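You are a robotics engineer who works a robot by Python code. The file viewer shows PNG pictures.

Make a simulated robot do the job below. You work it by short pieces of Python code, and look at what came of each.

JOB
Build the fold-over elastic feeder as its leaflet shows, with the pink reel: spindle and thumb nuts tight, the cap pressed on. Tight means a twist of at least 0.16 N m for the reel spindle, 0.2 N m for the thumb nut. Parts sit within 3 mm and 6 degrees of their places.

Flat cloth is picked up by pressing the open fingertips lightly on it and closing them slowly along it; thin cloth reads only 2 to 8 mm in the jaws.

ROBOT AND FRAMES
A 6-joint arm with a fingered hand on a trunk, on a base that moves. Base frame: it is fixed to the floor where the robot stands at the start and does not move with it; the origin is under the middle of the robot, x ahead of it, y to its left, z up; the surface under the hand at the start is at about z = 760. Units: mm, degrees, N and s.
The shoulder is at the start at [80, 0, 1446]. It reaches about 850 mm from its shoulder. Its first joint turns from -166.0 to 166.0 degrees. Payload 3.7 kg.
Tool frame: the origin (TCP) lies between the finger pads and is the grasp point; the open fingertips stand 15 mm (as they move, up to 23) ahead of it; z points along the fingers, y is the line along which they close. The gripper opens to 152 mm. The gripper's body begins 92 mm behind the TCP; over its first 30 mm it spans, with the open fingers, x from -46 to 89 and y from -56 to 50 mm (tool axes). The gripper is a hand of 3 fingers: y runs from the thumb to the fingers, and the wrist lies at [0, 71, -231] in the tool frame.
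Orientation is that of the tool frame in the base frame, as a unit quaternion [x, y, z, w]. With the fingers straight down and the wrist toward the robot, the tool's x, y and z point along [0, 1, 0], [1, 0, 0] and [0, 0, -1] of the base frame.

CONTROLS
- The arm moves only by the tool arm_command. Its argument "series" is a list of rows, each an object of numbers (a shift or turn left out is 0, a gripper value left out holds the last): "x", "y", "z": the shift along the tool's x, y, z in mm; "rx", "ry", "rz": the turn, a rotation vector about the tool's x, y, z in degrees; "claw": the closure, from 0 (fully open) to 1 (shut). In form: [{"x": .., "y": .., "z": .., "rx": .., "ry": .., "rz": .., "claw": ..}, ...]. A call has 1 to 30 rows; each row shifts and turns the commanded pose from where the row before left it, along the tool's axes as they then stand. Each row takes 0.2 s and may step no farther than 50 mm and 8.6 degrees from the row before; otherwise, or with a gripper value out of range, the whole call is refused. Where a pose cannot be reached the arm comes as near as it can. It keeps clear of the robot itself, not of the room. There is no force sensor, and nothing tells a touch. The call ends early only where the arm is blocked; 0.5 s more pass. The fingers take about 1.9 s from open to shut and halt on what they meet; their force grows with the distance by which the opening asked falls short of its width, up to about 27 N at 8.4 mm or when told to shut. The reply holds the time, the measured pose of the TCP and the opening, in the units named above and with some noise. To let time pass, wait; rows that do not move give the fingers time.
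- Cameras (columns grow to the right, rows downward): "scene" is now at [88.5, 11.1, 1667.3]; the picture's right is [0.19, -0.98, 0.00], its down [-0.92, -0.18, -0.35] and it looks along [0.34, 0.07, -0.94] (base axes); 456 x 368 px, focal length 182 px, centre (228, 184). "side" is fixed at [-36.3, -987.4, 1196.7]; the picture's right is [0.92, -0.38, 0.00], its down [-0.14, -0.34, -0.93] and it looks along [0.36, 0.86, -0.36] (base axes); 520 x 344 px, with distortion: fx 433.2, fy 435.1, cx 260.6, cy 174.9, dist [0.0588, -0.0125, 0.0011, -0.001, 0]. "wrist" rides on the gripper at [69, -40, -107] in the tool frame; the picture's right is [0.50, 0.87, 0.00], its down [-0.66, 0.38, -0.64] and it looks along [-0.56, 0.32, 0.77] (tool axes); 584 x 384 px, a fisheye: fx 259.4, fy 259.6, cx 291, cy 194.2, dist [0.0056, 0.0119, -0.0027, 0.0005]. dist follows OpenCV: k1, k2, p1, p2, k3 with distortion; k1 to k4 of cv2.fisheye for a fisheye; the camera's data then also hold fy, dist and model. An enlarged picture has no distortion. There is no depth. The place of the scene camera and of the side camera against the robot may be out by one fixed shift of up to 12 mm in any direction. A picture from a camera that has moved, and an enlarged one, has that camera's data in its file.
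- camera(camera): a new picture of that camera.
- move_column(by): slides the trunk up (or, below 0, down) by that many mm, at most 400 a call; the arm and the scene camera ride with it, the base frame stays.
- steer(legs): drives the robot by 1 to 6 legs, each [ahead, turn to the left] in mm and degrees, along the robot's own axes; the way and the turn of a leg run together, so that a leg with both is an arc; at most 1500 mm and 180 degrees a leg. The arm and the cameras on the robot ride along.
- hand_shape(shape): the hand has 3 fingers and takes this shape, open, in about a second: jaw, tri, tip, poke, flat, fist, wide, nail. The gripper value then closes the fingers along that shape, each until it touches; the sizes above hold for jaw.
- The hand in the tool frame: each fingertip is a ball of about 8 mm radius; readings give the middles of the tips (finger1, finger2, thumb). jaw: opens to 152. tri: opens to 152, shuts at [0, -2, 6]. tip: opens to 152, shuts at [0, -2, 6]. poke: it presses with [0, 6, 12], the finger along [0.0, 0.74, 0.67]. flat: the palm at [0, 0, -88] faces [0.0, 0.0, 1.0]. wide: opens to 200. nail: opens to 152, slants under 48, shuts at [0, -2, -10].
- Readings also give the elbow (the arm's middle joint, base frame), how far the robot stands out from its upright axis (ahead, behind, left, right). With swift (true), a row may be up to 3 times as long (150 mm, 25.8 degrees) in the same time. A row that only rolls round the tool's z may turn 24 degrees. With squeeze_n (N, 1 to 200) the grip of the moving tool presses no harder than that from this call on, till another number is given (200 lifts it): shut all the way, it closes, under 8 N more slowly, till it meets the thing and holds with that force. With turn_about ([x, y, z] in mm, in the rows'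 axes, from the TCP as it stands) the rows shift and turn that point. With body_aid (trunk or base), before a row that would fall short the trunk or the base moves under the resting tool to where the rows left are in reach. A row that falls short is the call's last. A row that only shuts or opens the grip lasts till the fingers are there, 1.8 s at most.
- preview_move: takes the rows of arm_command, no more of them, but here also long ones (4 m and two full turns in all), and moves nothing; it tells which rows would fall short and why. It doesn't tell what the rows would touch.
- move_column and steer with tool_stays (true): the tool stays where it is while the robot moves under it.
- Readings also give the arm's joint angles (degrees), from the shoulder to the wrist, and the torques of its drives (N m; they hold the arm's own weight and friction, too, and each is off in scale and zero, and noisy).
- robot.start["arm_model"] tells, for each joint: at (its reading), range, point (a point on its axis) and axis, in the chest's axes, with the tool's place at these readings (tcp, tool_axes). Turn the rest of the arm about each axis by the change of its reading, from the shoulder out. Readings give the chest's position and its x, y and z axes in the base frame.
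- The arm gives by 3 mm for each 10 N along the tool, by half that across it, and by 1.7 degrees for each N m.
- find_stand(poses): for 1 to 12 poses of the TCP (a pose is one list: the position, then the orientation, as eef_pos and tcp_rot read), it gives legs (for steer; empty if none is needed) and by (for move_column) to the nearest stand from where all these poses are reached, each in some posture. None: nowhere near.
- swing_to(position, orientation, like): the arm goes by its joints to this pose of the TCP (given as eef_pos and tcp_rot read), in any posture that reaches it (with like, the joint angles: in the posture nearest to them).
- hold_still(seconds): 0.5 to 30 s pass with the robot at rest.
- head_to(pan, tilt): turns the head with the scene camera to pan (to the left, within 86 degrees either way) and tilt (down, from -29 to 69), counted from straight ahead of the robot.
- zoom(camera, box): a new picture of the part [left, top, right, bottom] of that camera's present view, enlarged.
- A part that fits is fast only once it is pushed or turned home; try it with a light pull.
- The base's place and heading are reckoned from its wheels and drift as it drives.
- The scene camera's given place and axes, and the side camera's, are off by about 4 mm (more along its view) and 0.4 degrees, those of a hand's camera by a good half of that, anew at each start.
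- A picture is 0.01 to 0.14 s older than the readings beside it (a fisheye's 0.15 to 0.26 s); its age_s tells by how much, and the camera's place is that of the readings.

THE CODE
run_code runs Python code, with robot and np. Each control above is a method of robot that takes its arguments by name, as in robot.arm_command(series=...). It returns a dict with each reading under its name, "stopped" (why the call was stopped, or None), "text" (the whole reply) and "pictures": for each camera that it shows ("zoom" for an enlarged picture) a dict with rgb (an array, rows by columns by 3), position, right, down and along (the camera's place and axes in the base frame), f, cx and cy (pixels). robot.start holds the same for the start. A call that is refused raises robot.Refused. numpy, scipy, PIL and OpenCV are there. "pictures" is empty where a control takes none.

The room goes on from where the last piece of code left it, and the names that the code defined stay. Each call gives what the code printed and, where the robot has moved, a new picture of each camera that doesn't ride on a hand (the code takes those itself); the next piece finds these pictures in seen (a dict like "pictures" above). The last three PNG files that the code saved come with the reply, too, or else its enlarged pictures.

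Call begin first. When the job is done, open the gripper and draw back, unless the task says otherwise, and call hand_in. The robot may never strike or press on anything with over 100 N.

Request:
begin()

```text
The code runs in /workdir/runs/start0.
time_s: 0.0
eef_pos: [528.2, -96.7, 922.2]
tcp_rot: [0.707, 0.707, 0.0, 0.001]
opening: 151.7
shape: jaw
fingertips: [[72.9, 41.5, 5.3], [-73.3, 42.2, 5.3], [0.1, -83.6, 5.9]]
joint angles: [10.5, 49.5, 0.0, 26.3, -7.4, -115.2, -11.3]
joint torques: [0.99, 14.93, -0.32, 3.7, -0.12, -0.5, 0.05]
elbow: [356.4, -46.6, 1252.7]
trunk travel left (down, up): [-807.0, 33.0]
robot x, y, heading: [1.5, 2.3, -0.1]
stands out: [654.0, 268.0, 304.0, 304.0]
chest position: [-0.1, 0.6, 1445.6]
chest axes: [[1.0, 0.0, 0.0], [0.0, 1.0, 0.0], [0.0, 0.0, 1.0]]
head pan, tilt: [10.8, 69.6]
at 0 s; pictures: scene, side
```

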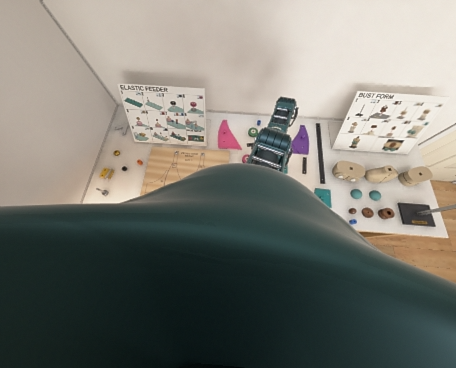

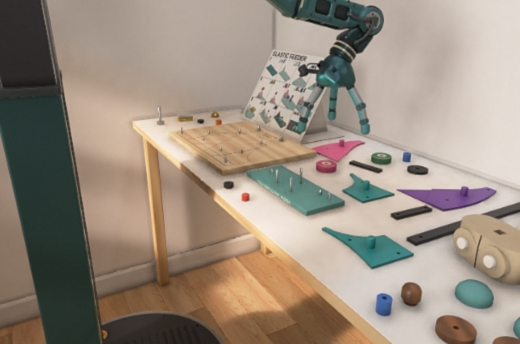

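```python
from PIL import Image
import cv2, json
def save(p,name,scale=1):
    im=Image.fromarray(p['rgb'] if isinstance(p,dict) else p)
    if scale!=1: im=im.resize((int(im.width*scale),int(im.height*scale)),Image.LANCZOS)
    im.save(name)
print({k:v for k,v in robot.start.items() if k not in('pictures','text')})
r=robot.zoom(camera='scene',box=[112,76,216,152]); save(r['pictures']['zoom'],'a.png',2)
print(r['text']); print(r['pictures']['zoom']['rgb'].shape)
r=robot.camera(camera='wrist'); save(r['pictures']['wrist'],'b.png',2)
print({k:v for k,v in r['pictures']['wrist'].items() if k!='rgb'})
r=robot.zoom(camera='side',box=[130,40,520,300]); save(r['pictures']['zoom'],'c.png',2)
```

```text
{'stopped': None, 'time_s': 0.0, 'eef_pos': [528.2, -96.7, 922.2], 'tcp_rot': [0.707, 0.707, 0.0, 0.001], 'opening': 151.7, 'shape': 'jaw', 'fingertips': [[72.9, 41.5, 5.3], [-73.3, 42.2, 5.3], [0.1, -83.6, 5.9]], 'joint angles': [10.5, 49.5, 0.0, 26.3, -7.4, -115.2, -11.3], 'joint torques': [0.99, 14.93, -0.32, 3.7, -0.12, -0.5, 0.05], 'elbow': [356.4, -46.6, 1252.7], 'trunk travel left (down, up)': [-807.0, 33.0], 'robot x, y, heading': [1.5, 2.3, -0.1], 'stands out': [654.0, 268.0, 304.0, 304.0], 'chest position': [-0.1, 0.6, 1445.6], 'chest axes': [[1.0, 0.0, 0.0], [0.0, 1.0, 0.0], [0.0, 0.0, 1.0]], 'head pan, tilt': [10.8, 69.6], 'arm_model': {'at': [10.5, 49.51, 0.0, 26.32, -7.44, -115.17, -11.27], 'range': [[-164.0, 164.0], [-66.0, 124.0], [0.0, 0.0], [2.0, 147.0], [-164.0, 164.0], [-115.0, 55.0], [-172.0, 172.0]], 'point': [[79.9, 0.1, 98.3], [79.9, 0.0, 0.1], [156.5, -14.1, -66.4], [357.5, -51.4, -194.9], [428.9, -64.7, -249.4], [598.6, -96.1, -292.9], [553.6, -96.1, -346.6]], 'axis': [[0.0, 0.0, -1.0], [-0.1823, -0.9832, 0.0], [0.0, 0.0, 0.0], [-0.1823, -0.9832, 0.0],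 [0.9533, -0.1767, -0.2448], [-0.1496, -0.9807, 0.1256], [-0.6427, -0.0001, -0.7661]], 'slides': [False, False, False, False, False, False, False], 'tcp': [527.9, -96.1, -523.5], 'tool_axes': [[-0.0001, 1.0, 0.0], [1.0, 0.0001, 0.0001], [0.0001, 0.0, -1.0]]}}
4.38 times; it has an f, cx and cy of its own
(368, 456, 3)
{'position': array([ 488.4,  -26.6, 1029.3]), 'right': array([ 0.8669,  0.4986, -0.0017]), 'down': array([ 0.3833, -0.6644,  0.6416]), 'along': array([ 0.3188, -0.5569, -0.7669]), 'f': 259.4, 'cx': 291.0, 'cy': 194.2, 'fy': 259.6, 'dist': array([ 0.0056,  0.0119, -0.0027,  0.0005]), 'model': 'fisheye', 'age_s': 0.216}
at 0 s; pictures: a.png, b.png, c.png
```

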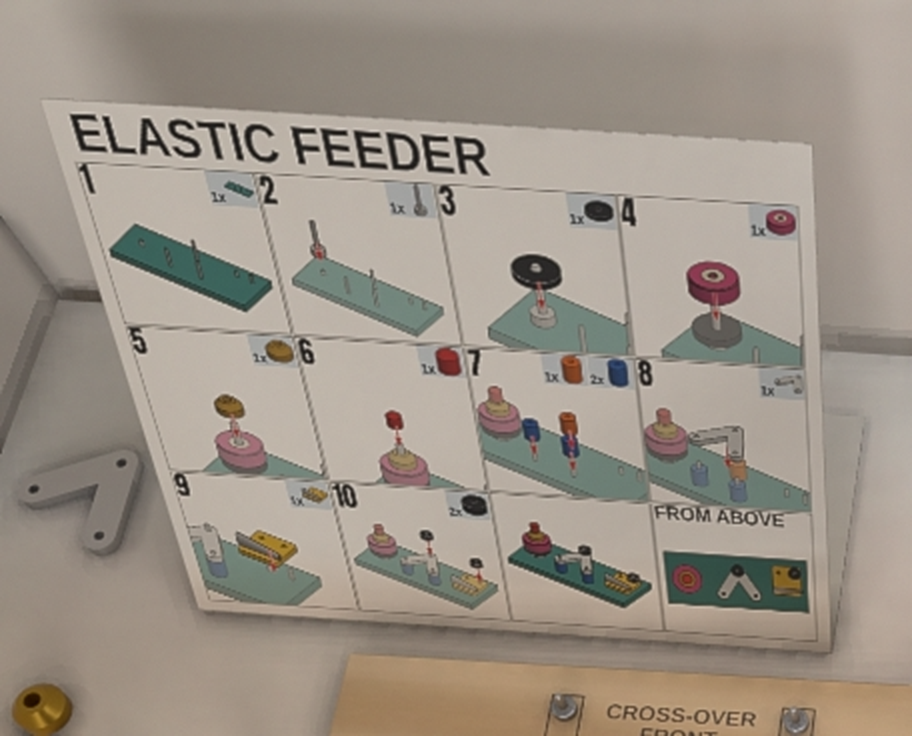

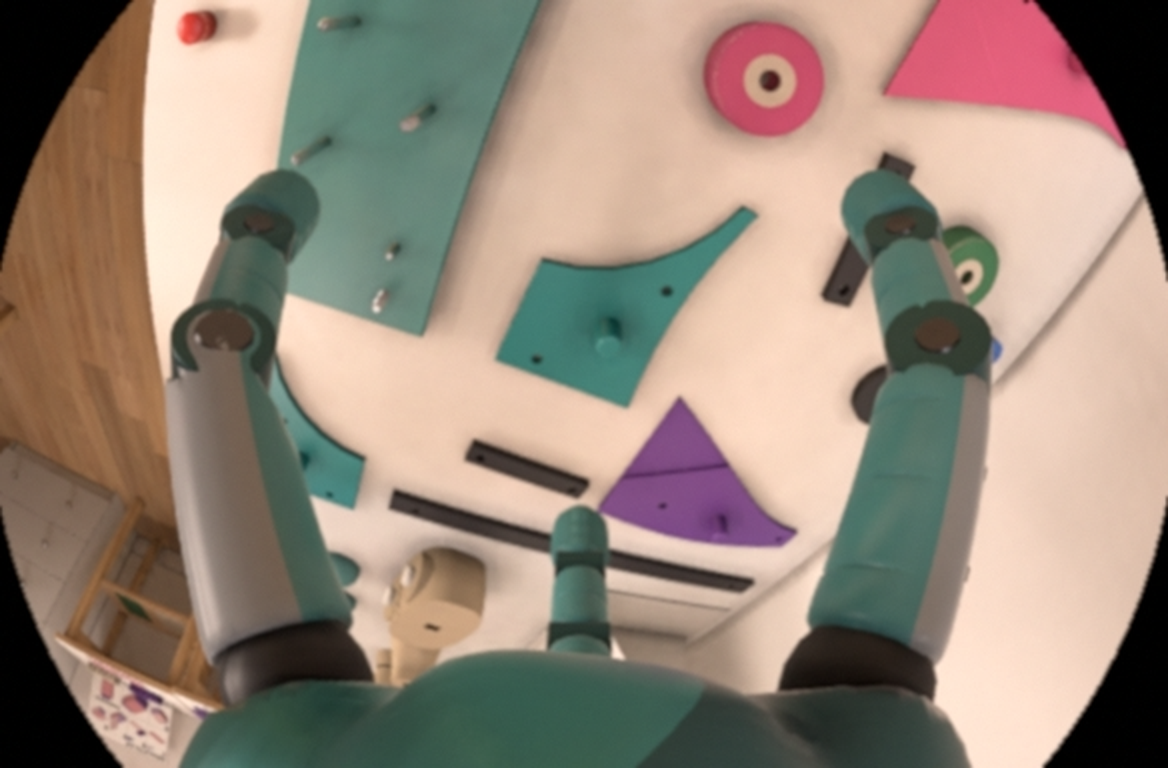

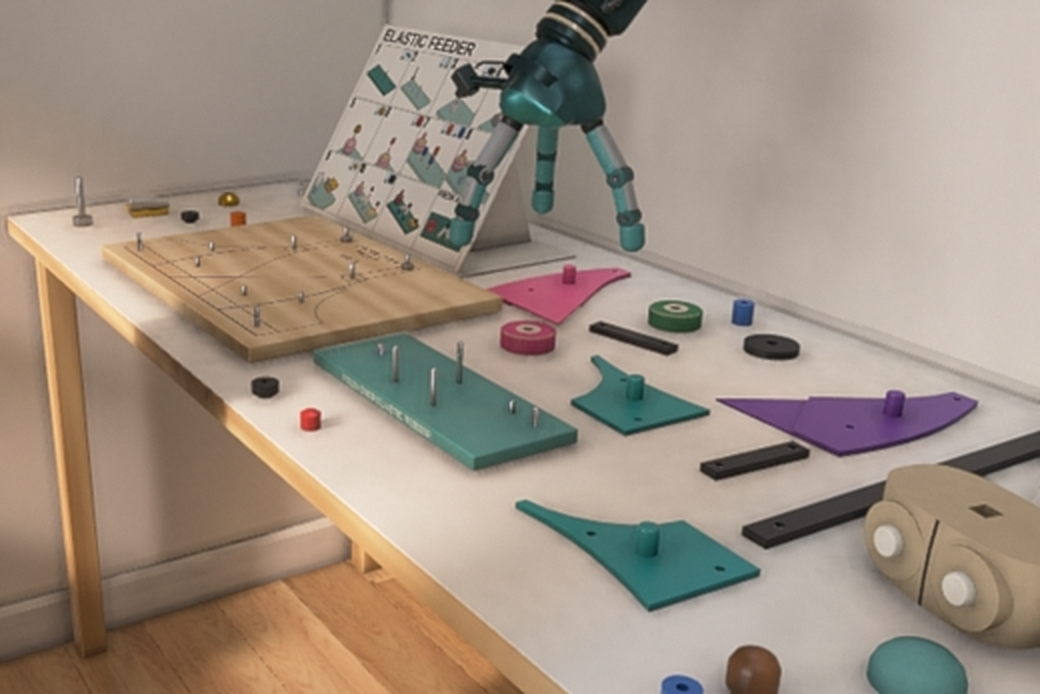

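```python
r=robot.zoom(camera='scene',box=[116,88,176,136]); save(r['pictures']['zoom'],'a.png',2.5)
r=robot.zoom(camera='scene',box=[150,96,214,148]); save(r['pictures']['zoom'],'b.png',2.5)
r=robot.zoom(camera='scene',box=[84,116,194,205]); save(r['pictures']['zoom'],'c.png',2.5)
```

```text
at 0 s; pictures: a.png, b.png, c.png
```

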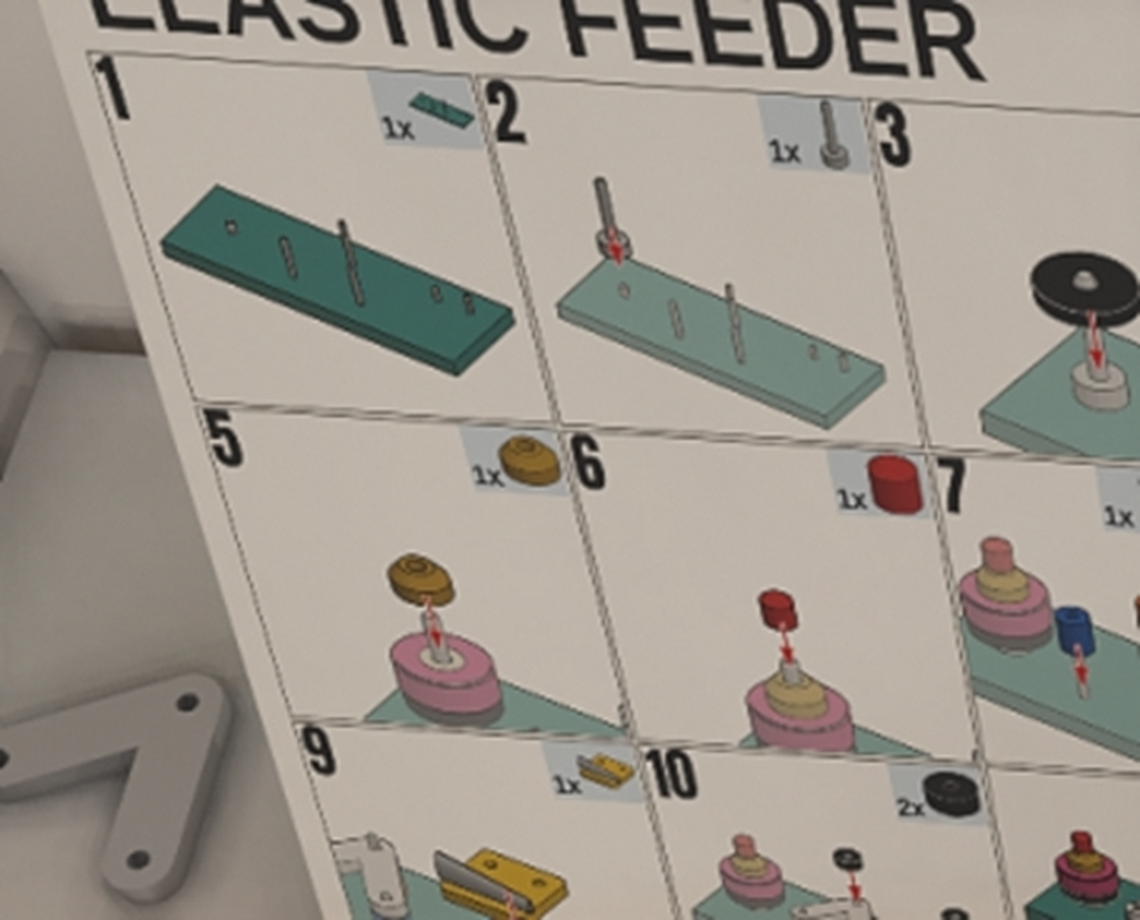

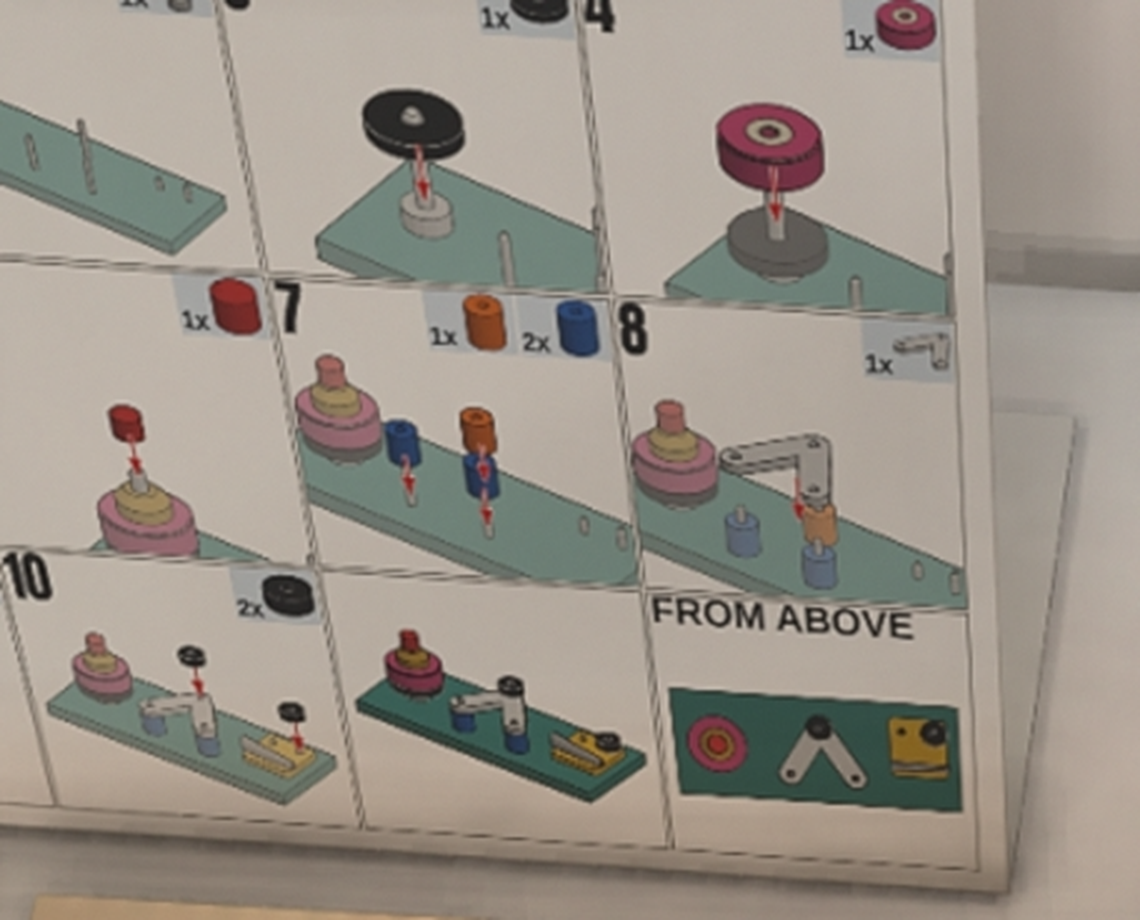

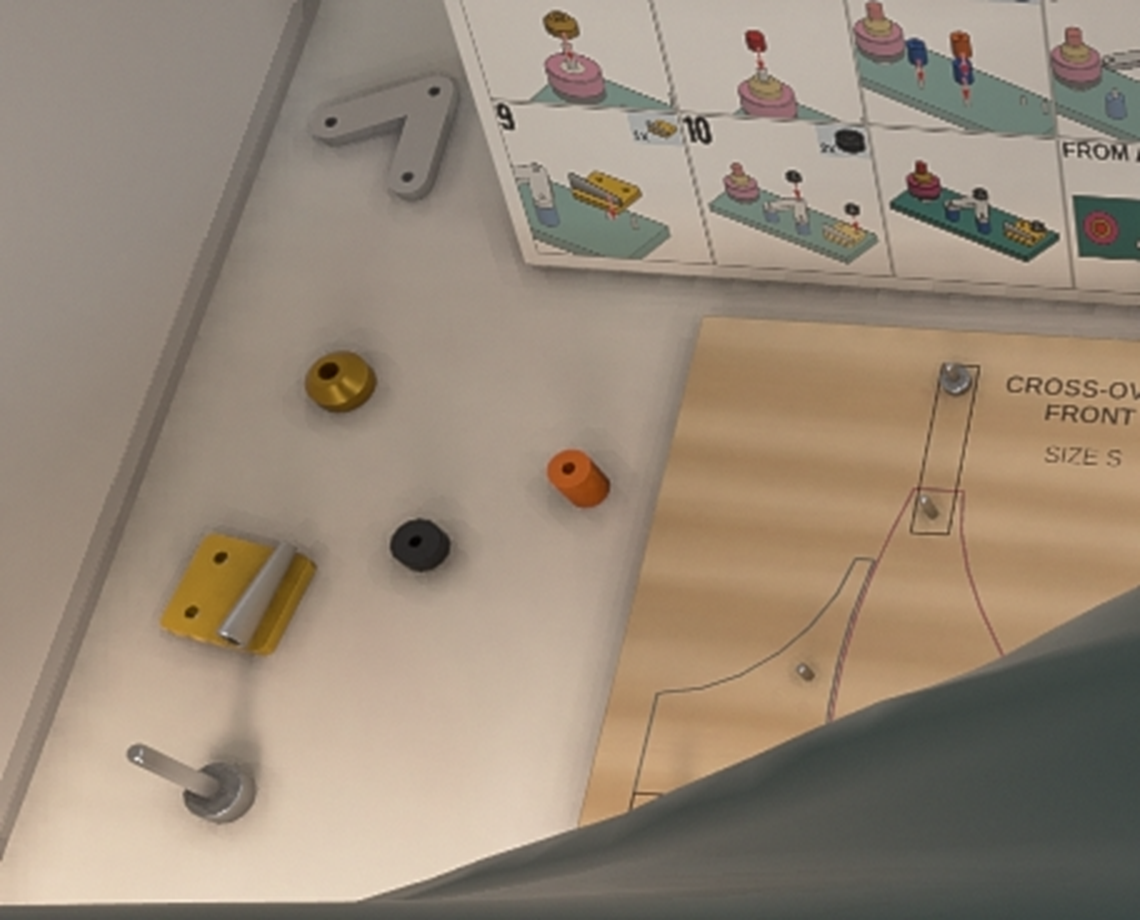

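```python
r=robot.zoom(camera='scene',box=[205,100,335,205]); save(r['pictures']['zoom'],'a.png',2.5)
r=robot.zoom(camera='scene',box=[300,130,445,245]); save(r['pictures']['zoom'],'b.png',2.5)
r=robot.zoom(camera='side',box=[210,140,360,240]); save(r['pictures']['zoom'],'c.png',2.5)
```

```text
at 0 s; pictures: a.png, b.png, c.png
```

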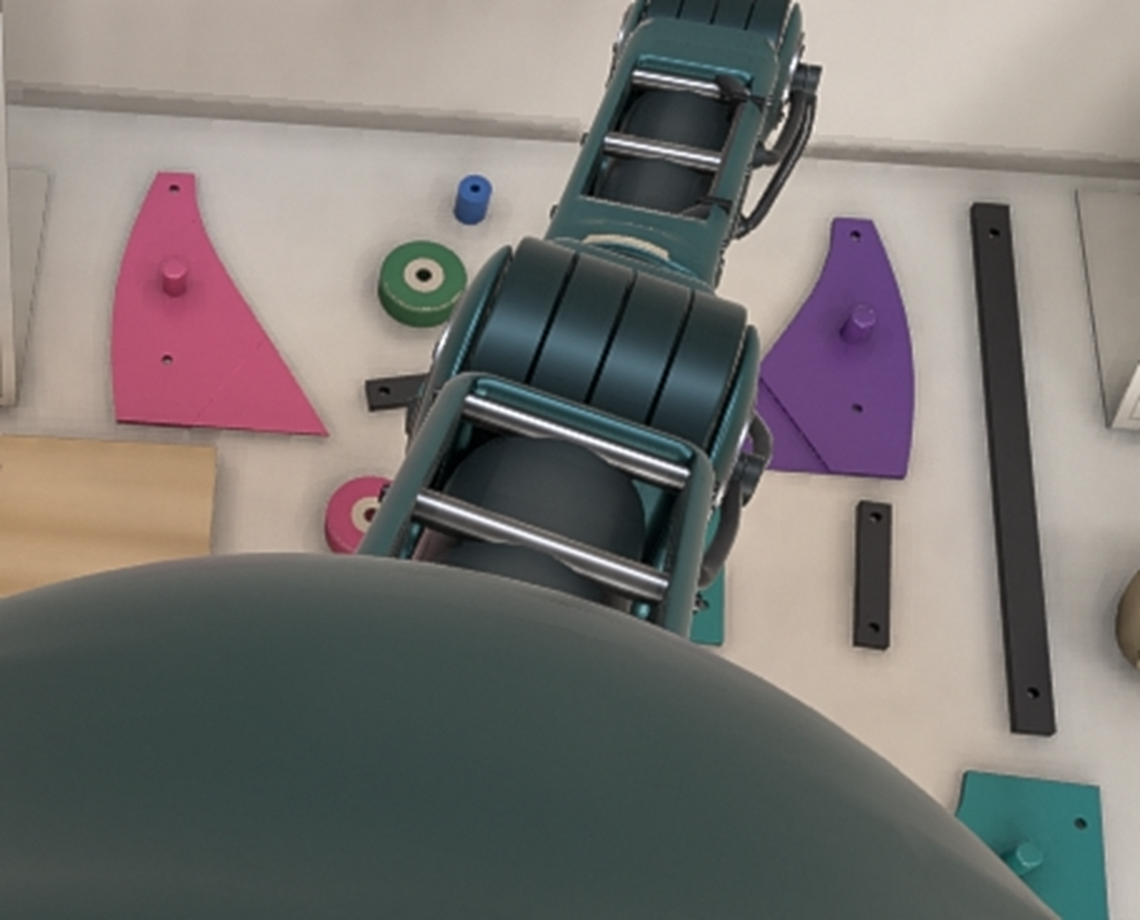

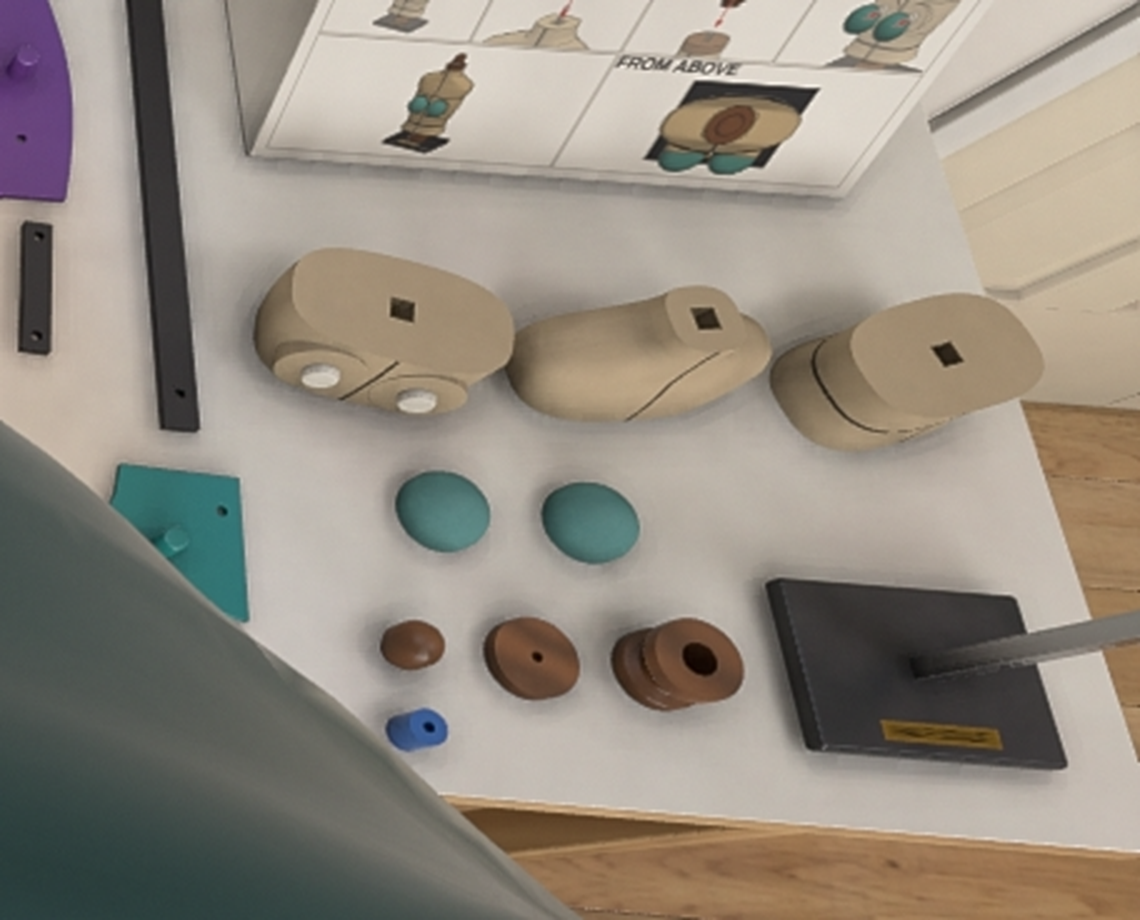

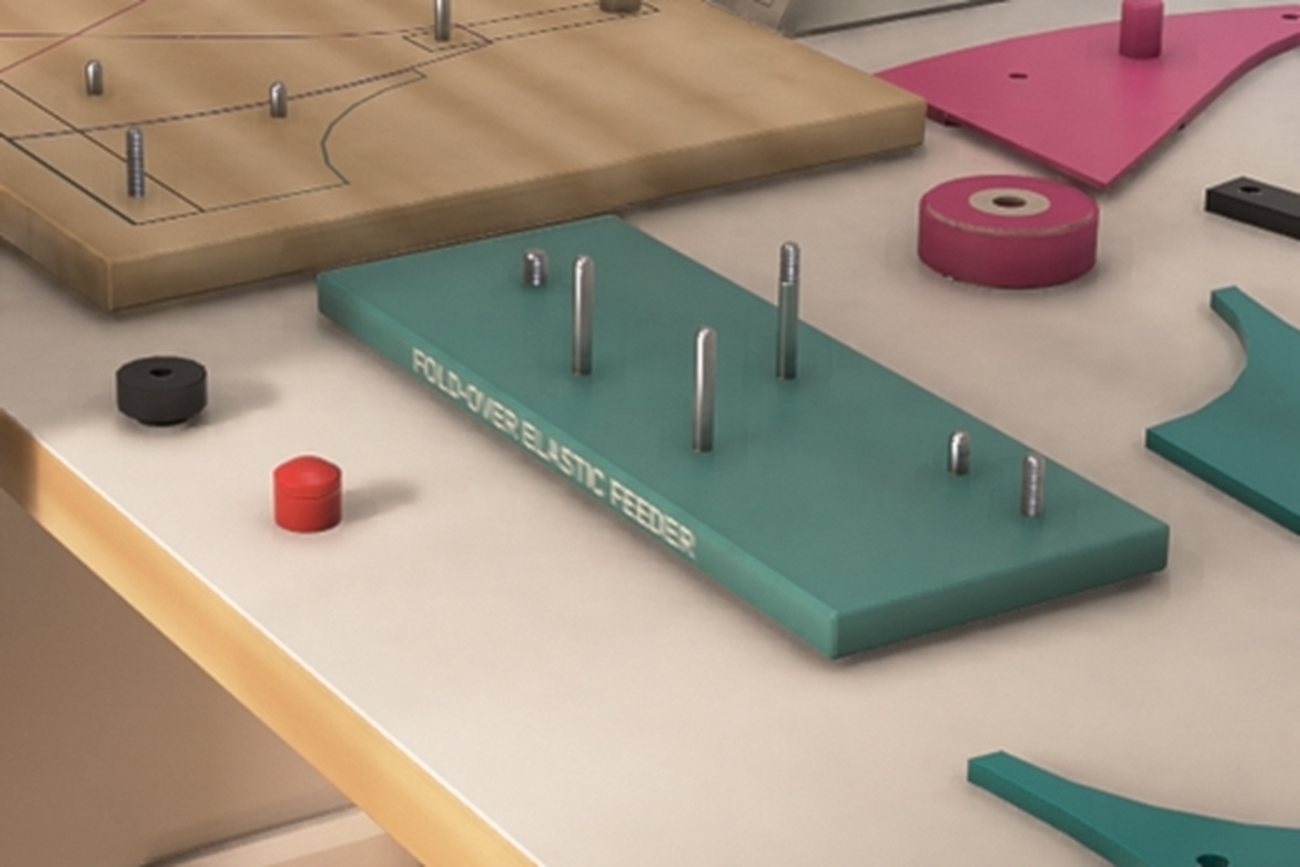

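```python
from scipy.spatial.transform import Rotation as Rot
from scipy.optimize import least_squares
np.set_printoptions(precision=2,suppress=True,linewidth=160)
def camR(p): return np.array([p['right'],p['down'],p['along']]).T
def ray(p,u,v):
    fy=p.get('fy',p['f']); d=p.get('dist',None)
    if d is None: x=np.array([(u-p['cx'])/p['f'],(v-p['cy'])/fy,1])
    else:
        K=np.array([[p['f'],0,p['cx']],[0,fy,p['cy']],[0,0,1.]])
        pt=np.array([[[u,v]]],float)
        if p.get('model')=='fisheye': q=cv2.fisheye.undistortPoints(pt,K,np.array(d))[0,0]
        else: q=cv2.undistortPoints(pt,K,np.array(d))[0,0]
        x=np.array([q[0],q[1],1])
    x=camR(p)@x
    return x/np.linalg.norm(x)
def onz(p,u,v,z):
    d=ray(p,u,v); o=np.array(p['position']); return o+d*(z-o[2])/d[2]
def proj(p,X):
    X=np.atleast_2d(X); c=(X-np.array(p['position']))@camR(p)
    fy=p.get('fy',p['f']); d=p.get('dist',None)
    if d is None: q=c[:,:2]/c[:,2:]
    elif p.get('model')=='fisheye':
        r=np.hypot(c[:,0],c[:,1]); th=np.arctan2(r,c[:,2]); thd=th*(1+d[0]*th**2+d[1]*th**4+d[2]*th**6+d[3]*th**8)
        q=c[:,:2]*(thd/np.maximum(r,1e-9))[:,None]
    else:
        x,y=(c[:,:2]/c[:,2:]).T; r2=x*x+y*y; k=1+d[0]*r2+d[1]*r2**2+d[4]*r2**3
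        q=np.stack([x*k+2*d[2]*x*y+d[3]*(r2+2*x*x),y*k+d[2]*(r2+2*y*y)+2*d[3]*x*y],1)
    return q*[p['f'],fy]+[p['cx'],p['cy']]
def tri(obs):
    A=np.zeros((3,3));b=np.zeros(3)
    for p,u,v in obs:
        d=ray(p,u,v);M=np.eye(3)-np.outer(d,d);A+=M;b+=M@np.array(p['position'])
    X=np.linalg.solve(A,b)
    return X,[float(np.linalg.norm(np.cross(X-np.array(p['position']),ray(p,u,v)))) for p,u,v in obs]
zl=robot.zoom(camera='scene',box=[84,116,194,205])['pictures']['zoom']
zm=robot.zoom(camera='scene',box=[205,100,335,205])['pictures']['zoom']
zr=robot.zoom(camera='scene',box=[300,130,445,245])['pictures']['zoom']
zs=robot.zoom(camera='side',box=[210,140,360,240])['pictures']['zoom']
print({k:v for k,v in zs.items() if k!='rgb'}, zs['rgb'].shape)
for n,(u,v,z) in dict(spindle=(220,793,765),spindletop=(135,752,840),folder=(238,595,765),nut=(416,541,775),orange=(569,468,785),cone=(329,371,778),Vapex=(434,91,765),V1=(331,122,765),V2=(407,177,765),leafBL=(527,264,760),wallL=(0,860,760),wallL2=(316,0,760),boardc=(703,318,778)).items(): print(n,onz(zl,u/2.5,v/2.5,z))
for n,(u,v,z) in dict(blue=(475,188,785),green=(424,275,780),pink=(372,514,780),wall=(300,118,760)).items(): print(n,onz(zm,u/2.5,v/2.5,z))
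for n,(u,v,z) in dict(blue2=(429,727,785),egg=(412,643,780),edge=(600,805,760)).items(): print(n,onz(zr,u/2.5,v/2.5,z))
for n,(u,v,z) in dict(nut2=(162,373,775),cap=(307,520,760),stud=(536,284,775),p1=(582,373,775),p2=(704,449,775),p3=(787,377,775),p4=(959,472,775),p5=(1032,514,775),c1=(320,275,775),c2=(835,617,775),c3=(1167,527,775),c4=(612,215,775),pink=(1008,202,780)).items(): print(n,onz(zs,u/2.5,v/2.5,z))
```

```text
{'position': array([ -36.3, -987.4, 1196.7]), 'right': array([ 0.92, -0.38,  0.  ]), 'down': array([-0.14, -0.34, -0.93]), 'along': array([ 0.36,  0.86, -0.36]), 'f': 1504.5, 'cx': 175.5, 'cy': 121.2, 'age_s': 0.079} (347, 520, 3)
spindle [251.49 692.44 765.  ]
spindletop [249.29 682.98 840.  ]
folder [355.12 728.66 765.  ]
nut [398.51 642.06 775.  ]
orange [450.   572.27 785.  ]
cone [484.31 724.85 778.  ]
Vapex [677.01 749.51 765.  ]
V1 [645.26 799.77 765.  ]
V2 [617.7  742.01 765.  ]
leafBL [578.12 657.14 760.  ]
wallL [198.93 789.41 760.  ]
wallL2 [729.52 848.01 760.  ]
boardc [553.7 537.4 778. ]
blue [834.83 -34.75 785.  ]
green [762.32 -10.78 780.  ]
pink [578.76  -3.77 780.  ]
wall [893.11  93.76 760.  ]
blue2 [ 336.49 -560.69  785.  ]
egg [ 389.58 -556.12  780.  ]
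edge [ 314.26 -678.07  760.  ]
nut2 [279.99  -9.04 775.  ]
cap [294.27 -91.88 760.  ]
stud [411.4   15.78 775.  ]
p1 [394.35 -56.32 775.  ]
p2 [ 402.73 -120.46  775.  ]
p3 [448.73 -82.15 775.  ]
p4 [ 460.9  -161.76  775.  ]
p5 [ 465.08 -193.76  775.  ]
c1 [351.78  48.98 775.  ]
c2 [ 386.15 -229.33  775.  ]
c3 [ 494.15 -214.85  775.  ]
c4 [460.02  64.07 775.  ]
pink [579.28  13.35 780.  ]
at 0 s; pictures: 012_zoom.png, 013_zoom.png, 014_zoom.png
```

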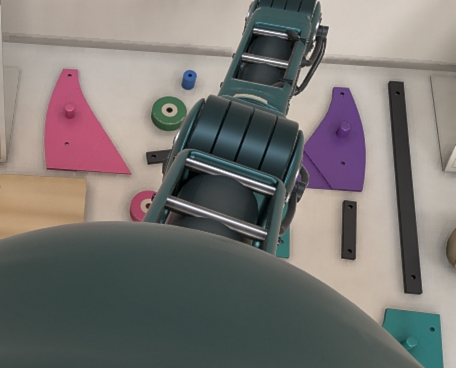

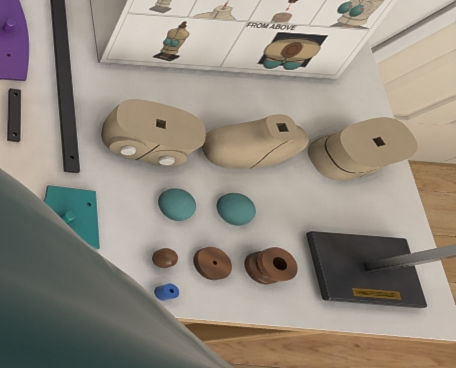

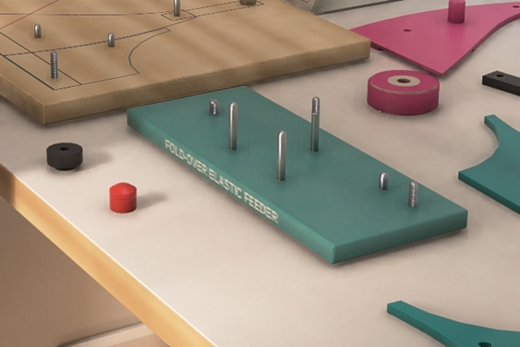

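```python
AM=robot.start['arm_model']
JI=[0,1,3,4,5,6]
AT=np.array(AM['at']);PT=np.array(AM['point']);AX=np.array(AM['axis']);RG=np.array(AM['range'])
T0=np.eye(4);T0[:3,:3]=np.array(AM['tool_axes']).T;T0[:3,3]=AM['tcp']
u_,s_,vt_=np.linalg.svd(T0[:3,:3]);T0[:3,:3]=u_@vt_
def jT(i,q):
    R=Rot.from_rotvec(AX[i]/np.linalg.norm(AX[i])*np.radians(q-AT[i])).as_matrix();T=np.eye(4);T[:3,:3]=R;T[:3,3]=PT[i]-R@PT[i];return T
def fk(q,upto=7):
    T=np.eye(4)
    for i in JI:
        if i<upto: T=T@jT(i,q[i])
    return T@T0 if upto==7 else T
print(fk(AT))
for q in ([0,0,0,0,0,0,0],[0,0,0,90,0,0,0]):
    print(q); print(fk(q))
    for i in JI: T=fk(q,i); print(i,(T@np.r_[PT[i],1])[:3],T[:3,:3]@AX[i])
ims=[]
for pan,tilt in [(60,45),(86,69),(-70,55)]:
    r=robot.head_to(pan=pan,tilt=tilt)
    p=robot.camera(camera='scene')['pictures']['scene']; ims.append(p)
for p,n in zip(ims,'abc'): save(p,n+'.png',2)
print(r['text'])
```

```text
[[  -0.     1.     0.   527.9]
 [   1.     0.     0.   -96.1]
 [  -0.     0.    -1.  -523.5]
 [   0.     0.     0.     1. ]]
[0, 0, 0, 0, 0, 0, 0]
[[   0.      0.77    0.64  174.03]
 [   1.     -0.     -0.      0.08]
 [  -0.      0.64   -0.77 -825.05]
 [   0.      0.      0.      1.  ]]
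0 [79.9  0.1 98.3] [ 0.  0. -1.]
1 [79.92  0.    0.1 ] [-0. -1.  0.]
3 [ 114.93    0.07 -341.23] [-0. -1. -0.]
4 [  79.87    0.01 -424.99] [-0.  0. -1.]
5 [  79.95    0.07 -602.96] [-0. -1.  0.]
6 [  79.99    0.08 -673.03] [ 0. -0. -1.]
[0, 0, 0, 90, 0, 0, 0]
[[   0.     -0.64    0.77  598.76]
 [   1.      0.     -0.      0.04]
 [  -0.      0.77    0.64 -282.13]
 [   0.      0.      0.      1.  ]]
0 [79.9  0.1 98.3] [ 0.  0. -1.]
1 [79.92  0.    0.1 ] [-0. -1.  0.]
3 [ 114.93    0.07 -341.23] [-0. -1. -0.]
4 [ 198.69    0.   -376.29] [ 1. -0. -0.]
5 [ 376.67    0.04 -376.21] [-0. -1.  0.]
6 [ 446.73    0.05 -376.16] [ 1. -0.  0.]
time_s: 5.7
eef_pos: [528.2, -96.7, 922.2]
tcp_rot: [0.707, 0.707, 0.0, 0.001]
opening: 151.7
shape: jaw
fingertips: [[72.9, 41.5, 5.3], [-73.3, 42.2, 5.3], [0.1, -83.6, 5.9]]
joint angles: [10.5, 49.5, 0.0, 26.3, -7.4, -115.2, -11.3]
joint torques: [0.82, 15.1, -0.42, 3.81, -0.16, -0.47, 0.09]
elbow: [356.4, -46.6, 1252.7]
trunk travel left (down, up): [-807.0, 33.0]
robot x, y, heading: [1.5, 2.3, -0.1]
stands out: [654.0, 268.0, 304.0, 304.0]
chest position: [-0.1, 0.5, 1445.6]
chest axes: [[1.0, 0.0, -0.0001], [0.0, 1.0, 0.0], [0.0001, 0.0, 1.0]]
head pan, tilt: [-70.1, 55.0]
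at 6 s; pictures: scene, side, a.png, b.png, c.png
```

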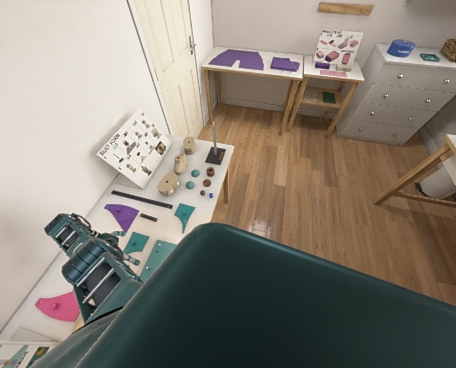

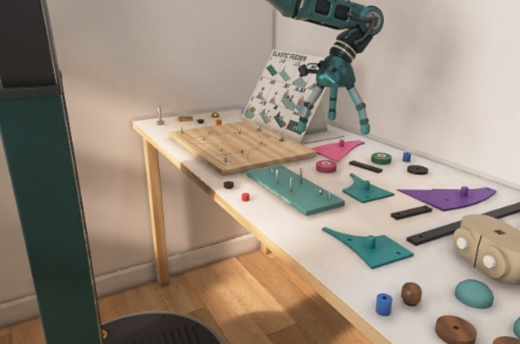

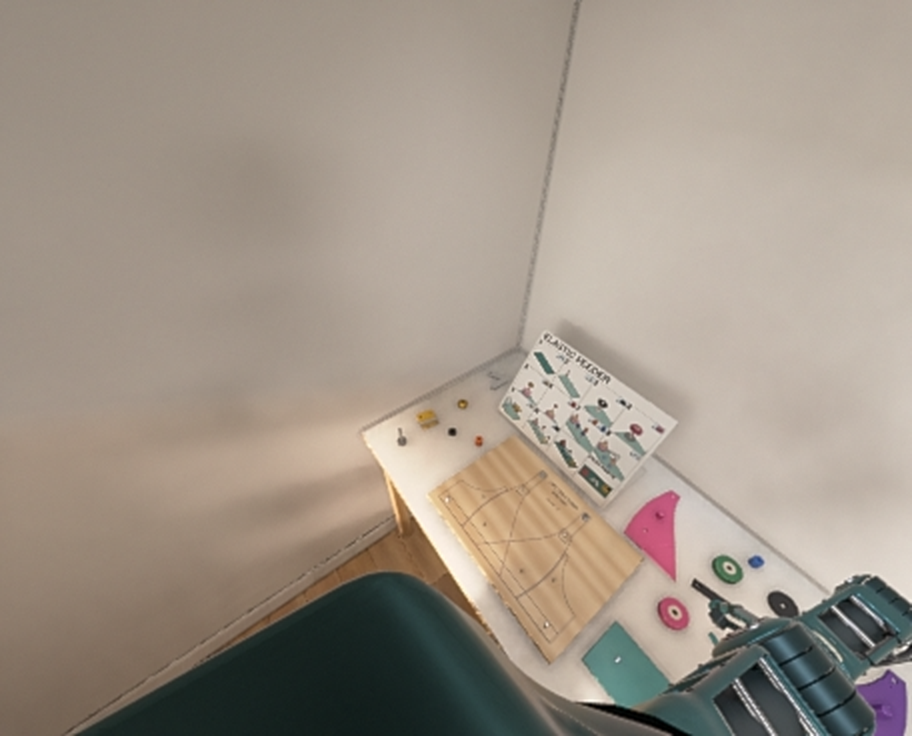

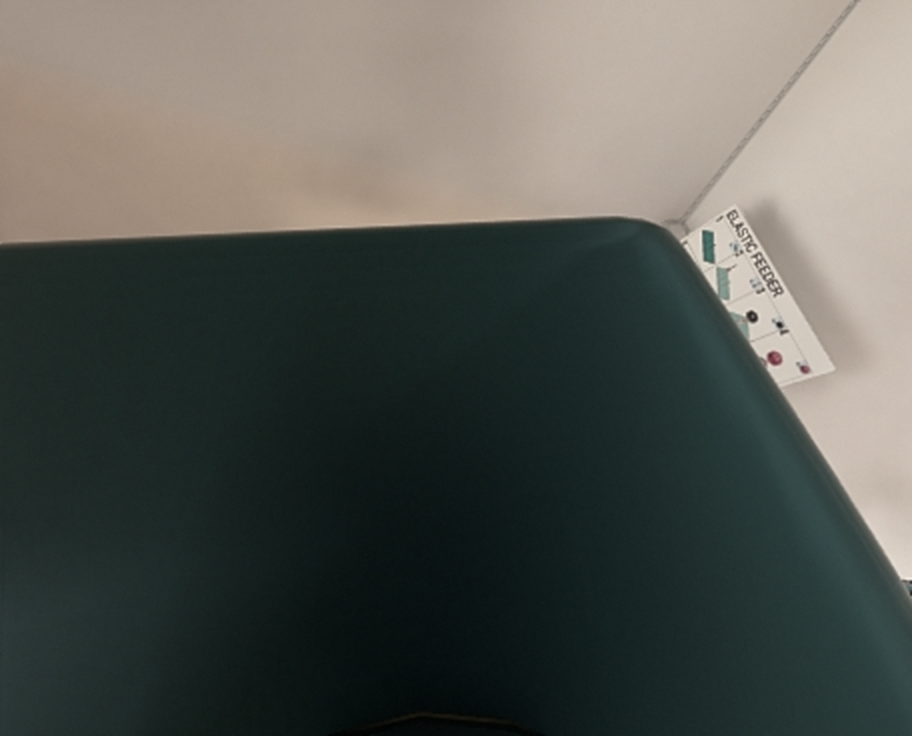

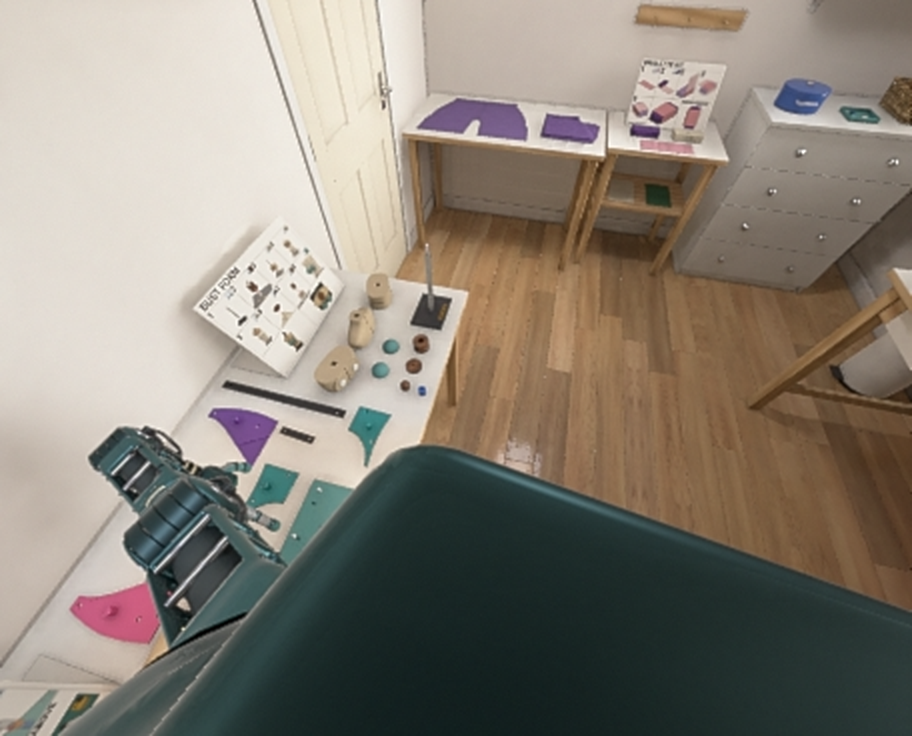

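```python
def Rdown(psi):
    a=np.radians(psi); y=np.array([np.cos(a),np.sin(a),0]); z=np.array([0,0,-1.]); return np.array([np.cross(y,z),y,z]).T
def yaw_of(R): return np.degrees(np.arctan2(R[1,1],R[0,1]))
def wrap(a): return (a+180)%360-180
TZ=fk(np.zeros(7)); WZ=np.array([79.95,0.05,-602.96]); WT=TZ[:3,:3].T@(WZ-TZ[:3,3]); print(WT)
def Ry(a): return Rot.from_euler('y',a,degrees=True).as_matrix()
def Rz(a): return Rot.from_euler('z',a,degrees=True).as_matrix()
L1=np.hypot(35,341.3);L2=np.hypot(35,261.7);A1=np.degrees(np.arctan2(35,341.3));A2=np.degrees(np.arctan2(35,261.7))
def ik(P,R):
    # P,R in chest frame -> list of solutions (7 values) without limit test
    W=P+R@WT-np.array([79.95,0,0]); az=np.degrees(np.arctan2(W[1],W[0])); r=np.hypot(W[0],W[1]); D=np.hypot(r,W[2])
    c=(D*D-L1*L1-L2*L2)/(2*L1*L2)
    if abs(c)>1: return []
    e=np.degrees(np.arccos(c)); q4=e+A1+A2
    q2=np.degrees(np.arctan2(r,-W[2]))-np.degrees(np.arctan2(L2*np.sin(np.radians(e)),L1+L2*np.cos(np.radians(e))))-A1
    Rf=Rz(az)@Ry(-(q2+q4)); M=Rf.T@R@TZ[:3,:3].T
    a,b,c=Rot.from_matrix(M).as_euler('ZYZ',degrees=True)
    return [np.array([-az,q2,0,q4,wrap(-a),-b,wrap(-c)]),np.array([-az,q2,0,q4,wrap(-a+180),b,wrap(-c+180)])]
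def margin(q): return min(min(q[i]-RG[i,0],RG[i,1]-q[i]) for i in JI)
print(ik(T0[:3,3],T0[:3,:3]),AT)
for H in (1446,1350,1250,1150):
  print('H',H)
  for d in (250,300,350,400,450,500,550,600,640):
    s=''
    for psi in range(-180,181,10):
        so=ik(np.array([80+d,0,800-H]),Rdown(psi))
        s+= '.' if not so else ('#' if margin(so[0])>2 else ('o' if margin(so[1])>2 else '-'))
    print(d,s)
```

```text
[  -0.03   70.73 -230.59]
[array([  10.5 ,   49.5 ,    0.  ,   26.35,   -7.44, -115.2 ,  -11.27]), array([ 10.5 ,  49.5 ,   0.  ,  26.35, 172.56, 115.2 , 168.73])] [  10.5    49.51    0.     26.32   -7.44 -115.17  -11.27]
H 1446
250 -#############---------#############-
300 -##############-------##############-
350 -###################################-
400 -############...........############-
450 -#######.....................#######-
500 -###.............................###-
550 .....................................
600 .....................................
640 .....................................
H 1350
250 -#########-----------------#########-
300 -#########-----------------#########-
350 -##########---------------##########-
400 -###########-------------###########-
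450 -###############.....###############-
500 -#########.................#########-
550 -#####.........................#####-
600 .....................................
640 .....................................
H 1250
250 -######-----------------------######-
300 -#######---------------------#######-
350 -#######---------------------#######-
400 -########-------------------########-
450 -#########-----------------#########-
500 -##########-----.....-----##########-
550 -#########.................#########-
600 -#####.........................#####-
640 .....................................
H 1150
250 -------------------------------------
300 -------------------------------------
350 --##-----------------------------##--
400 --####-------------------------####--
450 --#####-----------------------#####--
500 --######---------------------######--
550 --#########--...........--#########--
600 -########...................########-
640 -####...........................####-
at 6 s; pictures: none, as the robot has not moved
```

```python
from scipy.spatial.transform import Slerp
class S: pass
st=S(); st.last=robot.start; st.P=np.array(robot.start['eef_pos']); st.R=Rot.from_quat(robot.start['tcp_rot']).as_matrix()
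def upd(r):
    if 'eef_pos' in r: st.last=r
    if r.get('stopped'): print('STOPPED',r['stopped'], r['text'][:400])
    return r
def meas(): return np.array(st.last['eef_pos']),Rot.from_quat(st.last['tcp_rot']).as_matrix()
def chest(): return np.array(st.last['chest position']),np.array(st.last['chest axes']).T
def sync(): st.P,st.R=meas()
def ikw(P,R,c=None):
    cp,cR=c if c is not None else chest()
    so=ik(cR.T@(np.array(P)-cp),cR.T@R)
    return so[0] if so else None
def show():
    P,R=meas(); e=Rot.from_matrix(R@st.R.T).as_rotvec(degrees=True)
    print('t',st.last['time_s'],'P',P,'yaw %.1f'%yaw_of(R),'err',P-st.P,e,'open',st.last['opening'],'q',st.last['joint angles'],'chest',st.last['chest position'])
def plan(P,R,P0,R0,step=30,rstep=7,dyaw=None):
    P=np.array(P,float)
    if dyaw is None:
        rv=Rot.from_matrix(R@R0.T).as_rotvec(); ang=np.degrees(np.linalg.norm(rv)); f=lambda t:Rot.from_rotvec(rv*t).as_matrix()@R0
    else:
        rv=Rot.from_matrix(R@(Rz(dyaw)@R0).T).as_rotvec(); ang=abs(dyaw)+np.degrees(np.linalg.norm(rv)); f=lambda t:Rot.from_rotvec(rv*t).as_matrix()@Rz(dyaw*t)@R0
    n=int(max(1,np.ceil(np.linalg.norm(P-P0)/step),np.ceil(ang/rstep)))
    return [(P0+(P-P0)*k/n,f(k/n)) for k in range(1,n+1)]
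def rows_of(path,P0,R0):
    rows=[]
    for P,R in path:
        d=R0.T@(P-P0); w=Rot.from_matrix(R0.T@R).as_rotvec(degrees=True)
        rows.append(dict(x=float(d[0]),y=float(d[1]),z=float(d[2]),rx=float(w[0]),ry=float(w[1]),rz=float(w[2]))); P0,R0=P,R
    return rows
def check(path,mm=0.5):
    qp=None
    for P,R in path:
        q=ikw(P,R)
        if q is None or margin(q)<mm: raise RuntimeError(f'unreachable {P} yaw {yaw_of(R):.0f} q {q}')
        if qp is not None and np.abs(q-qp).max()>45: raise RuntimeError(f'jump {qp} {q}')
        qp=q
def run(path,mm=0.5,**kw):
    check(path,mm)
    for i in range(0,len(path),30):
        seg=path[i:i+30]
        r=upd(robot.arm_command(series=rows_of(seg,st.P,st.R),**kw))
        st.P,st.R=seg[-1]
        if r['stopped']: sync(); raise RuntimeError('stopped')
    return r
def az_of(P):
    cp,cR=chest(); s=cp+cR@[80,0,0]; return np.degrees(np.arctan2(P[1]-s[1],P[0]-s[0]))
def go(P=None,psi=None,R=None,step=30,rstep=7,mm=0.5,**kw):
    P=st.P.copy() if P is None else np.array(P,float)
    if R is None: R=st.R if psi is None else Rdown(psi)
    a0,a1=az_of(st.P),az_of(P)
    dy=wrap(yaw_of(R)-a1)-wrap(yaw_of(st.R)-a0)+wrap(a1-a0)
    return run(plan(P,R,st.P,st.R,step,rstep,dy),mm,**kw)
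def mv(dx=0,dy=0,dz=0,**kw): return go(st.P+[dx,dy,dz],**kw)
def still(s=0.5): return upd(robot.hold_still(seconds=s))
def wrist():
    r=robot.camera(camera='wrist'); return r['pictures']['wrist']
upd(robot.head_to(pan=10,tilt=55))
go([500,-90,922],psi=70,mm=-1); show()
go([430,-70,900],psi=110); show()
still(); show()
r=robot.camera(camera='wrist'); print(r.keys()); w=r['pictures']['wrist']; save(w,'a.png',2)
```

```text
Traceback (most recent call last):
  File "code7", line 61, in <module>
    go([500,-90,922],psi=70,mm=-1); show()
    ~~^^^^^^^^^^^^^^^^^^^^^^^^^^^^
  File "code7", line 55, in go
    return run(plan(P,R,st.P,st.R,step,rstep,dy),mm,**kw)
  File "code7", line 41, in run
    check(path,mm)
    ~~~~~^^^^^^^^^
  File "code7", line 37, in check
    if q is None or margin(q)<mm: raise RuntimeError(f'unreachable {P} yaw {yaw_of(R):.0f} q {q}')
                                  ^^^^^^^^^^^^^^^^^^^^^^^^^^^^^^^^^^^^^^^^^^^^^^^^^^^^^^^^^^^^^^^^
RuntimeError: unreachable [525.64 -96.09 922.18] yaw 6 q [   9.74   47.02    0.     31.67  -11.6  -117.01  -17.75]
at 8 s; pictures: scene, side
```

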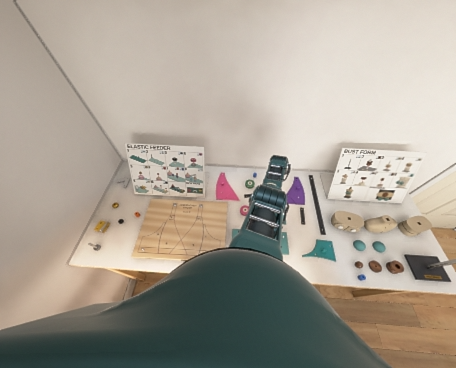

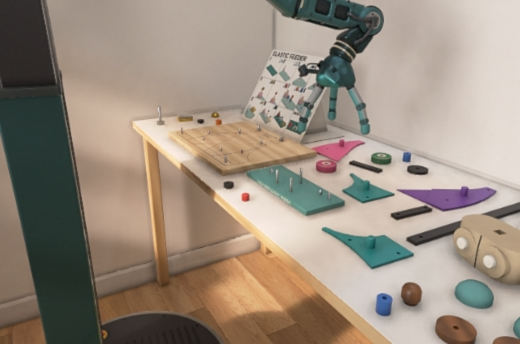

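```python
for P,psi in [([525,-95,900],30),([520,-95,895],40),([515,-95,890],40),([528,-97,905],40)]:
    path=plan(P,Rdown(psi),st.P,st.R,30,7,psi)
    print(P,psi,[None if ikw(*p) is None else round(margin(ikw(*p)),1) for p in path])
go([520,-95,895],psi=40,mm=-0.5); show()
go([500,-90,890],psi=80); show()
go([430,-70,890],psi=110); show()
still(); show()
r=robot.camera(camera='wrist'); print(r.keys()); w=r['pictures']['wrist']; save(w,'a.png',2)
```

```text
[525, -95, 900] 30 [np.float64(1.4), np.float64(2.7), np.float64(3.8), np.float64(5.0), np.float64(6.4)]
[520, -95, 895] 40 [np.float64(0.8), np.float64(1.6), np.float64(2.6), np.float64(3.8), np.float64(5.2), np.float64(7.1)]
[515, -95, 890] 40 [np.float64(0.7), np.float64(1.4), np.float64(2.4), np.float64(3.6), np.float64(5.2), np.float64(7.1)]
[528, -97, 905] 40 [np.float64(1.0), np.float64(1.8), np.float64(2.7), np.float64(3.7), np.float64(5.1), np.float64(6.7)]
t 9.2 P [518.3 -93.7 894.3] yaw 40.0 err [-1.7  1.3 -0.7] [0.25 0.26 0.05] open 151.7 q [5.7, 39.7, 0.0, 40.2, -28.8, -108.1, -47.9] chest [-0.3, 0.6, 1445.6]
t 10.9 P [499.6 -90.  892.1] yaw 79.9 err [-0.4  0.   2.1] [-0.08  0.35 -0.1 ] open 151.7 q [2.6, 23.9, 0.0, 68.0, -39.9, -96.3, -85.6] chest [-0.3, 0.5, 1445.6]
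t 12.4 P [428.5 -69.6 892.1] yaw 110.1 err [-1.5  0.4  2.1] [0.19 0.27 0.15] open 151.7 q [0.6, 4.6, 0.0, 96.1, -37.0, -85.5, -112.9] chest [-0.6, 0.2, 1446.2]
t 12.9 P [429.5 -69.  891.7] yaw 110.0 err [-0.5  1.   1.7] [-0.02  0.11  0.04] open 151.7 q [0.5, 4.6, 0.0, 95.9, -37.2, -85.5, -112.7] chest [-0.4, 0.2, 1446.2]
dict_keys(['stopped', 'text', 'taken', 'pictures'])
at 13 s; pictures: scene, side, a.png
```

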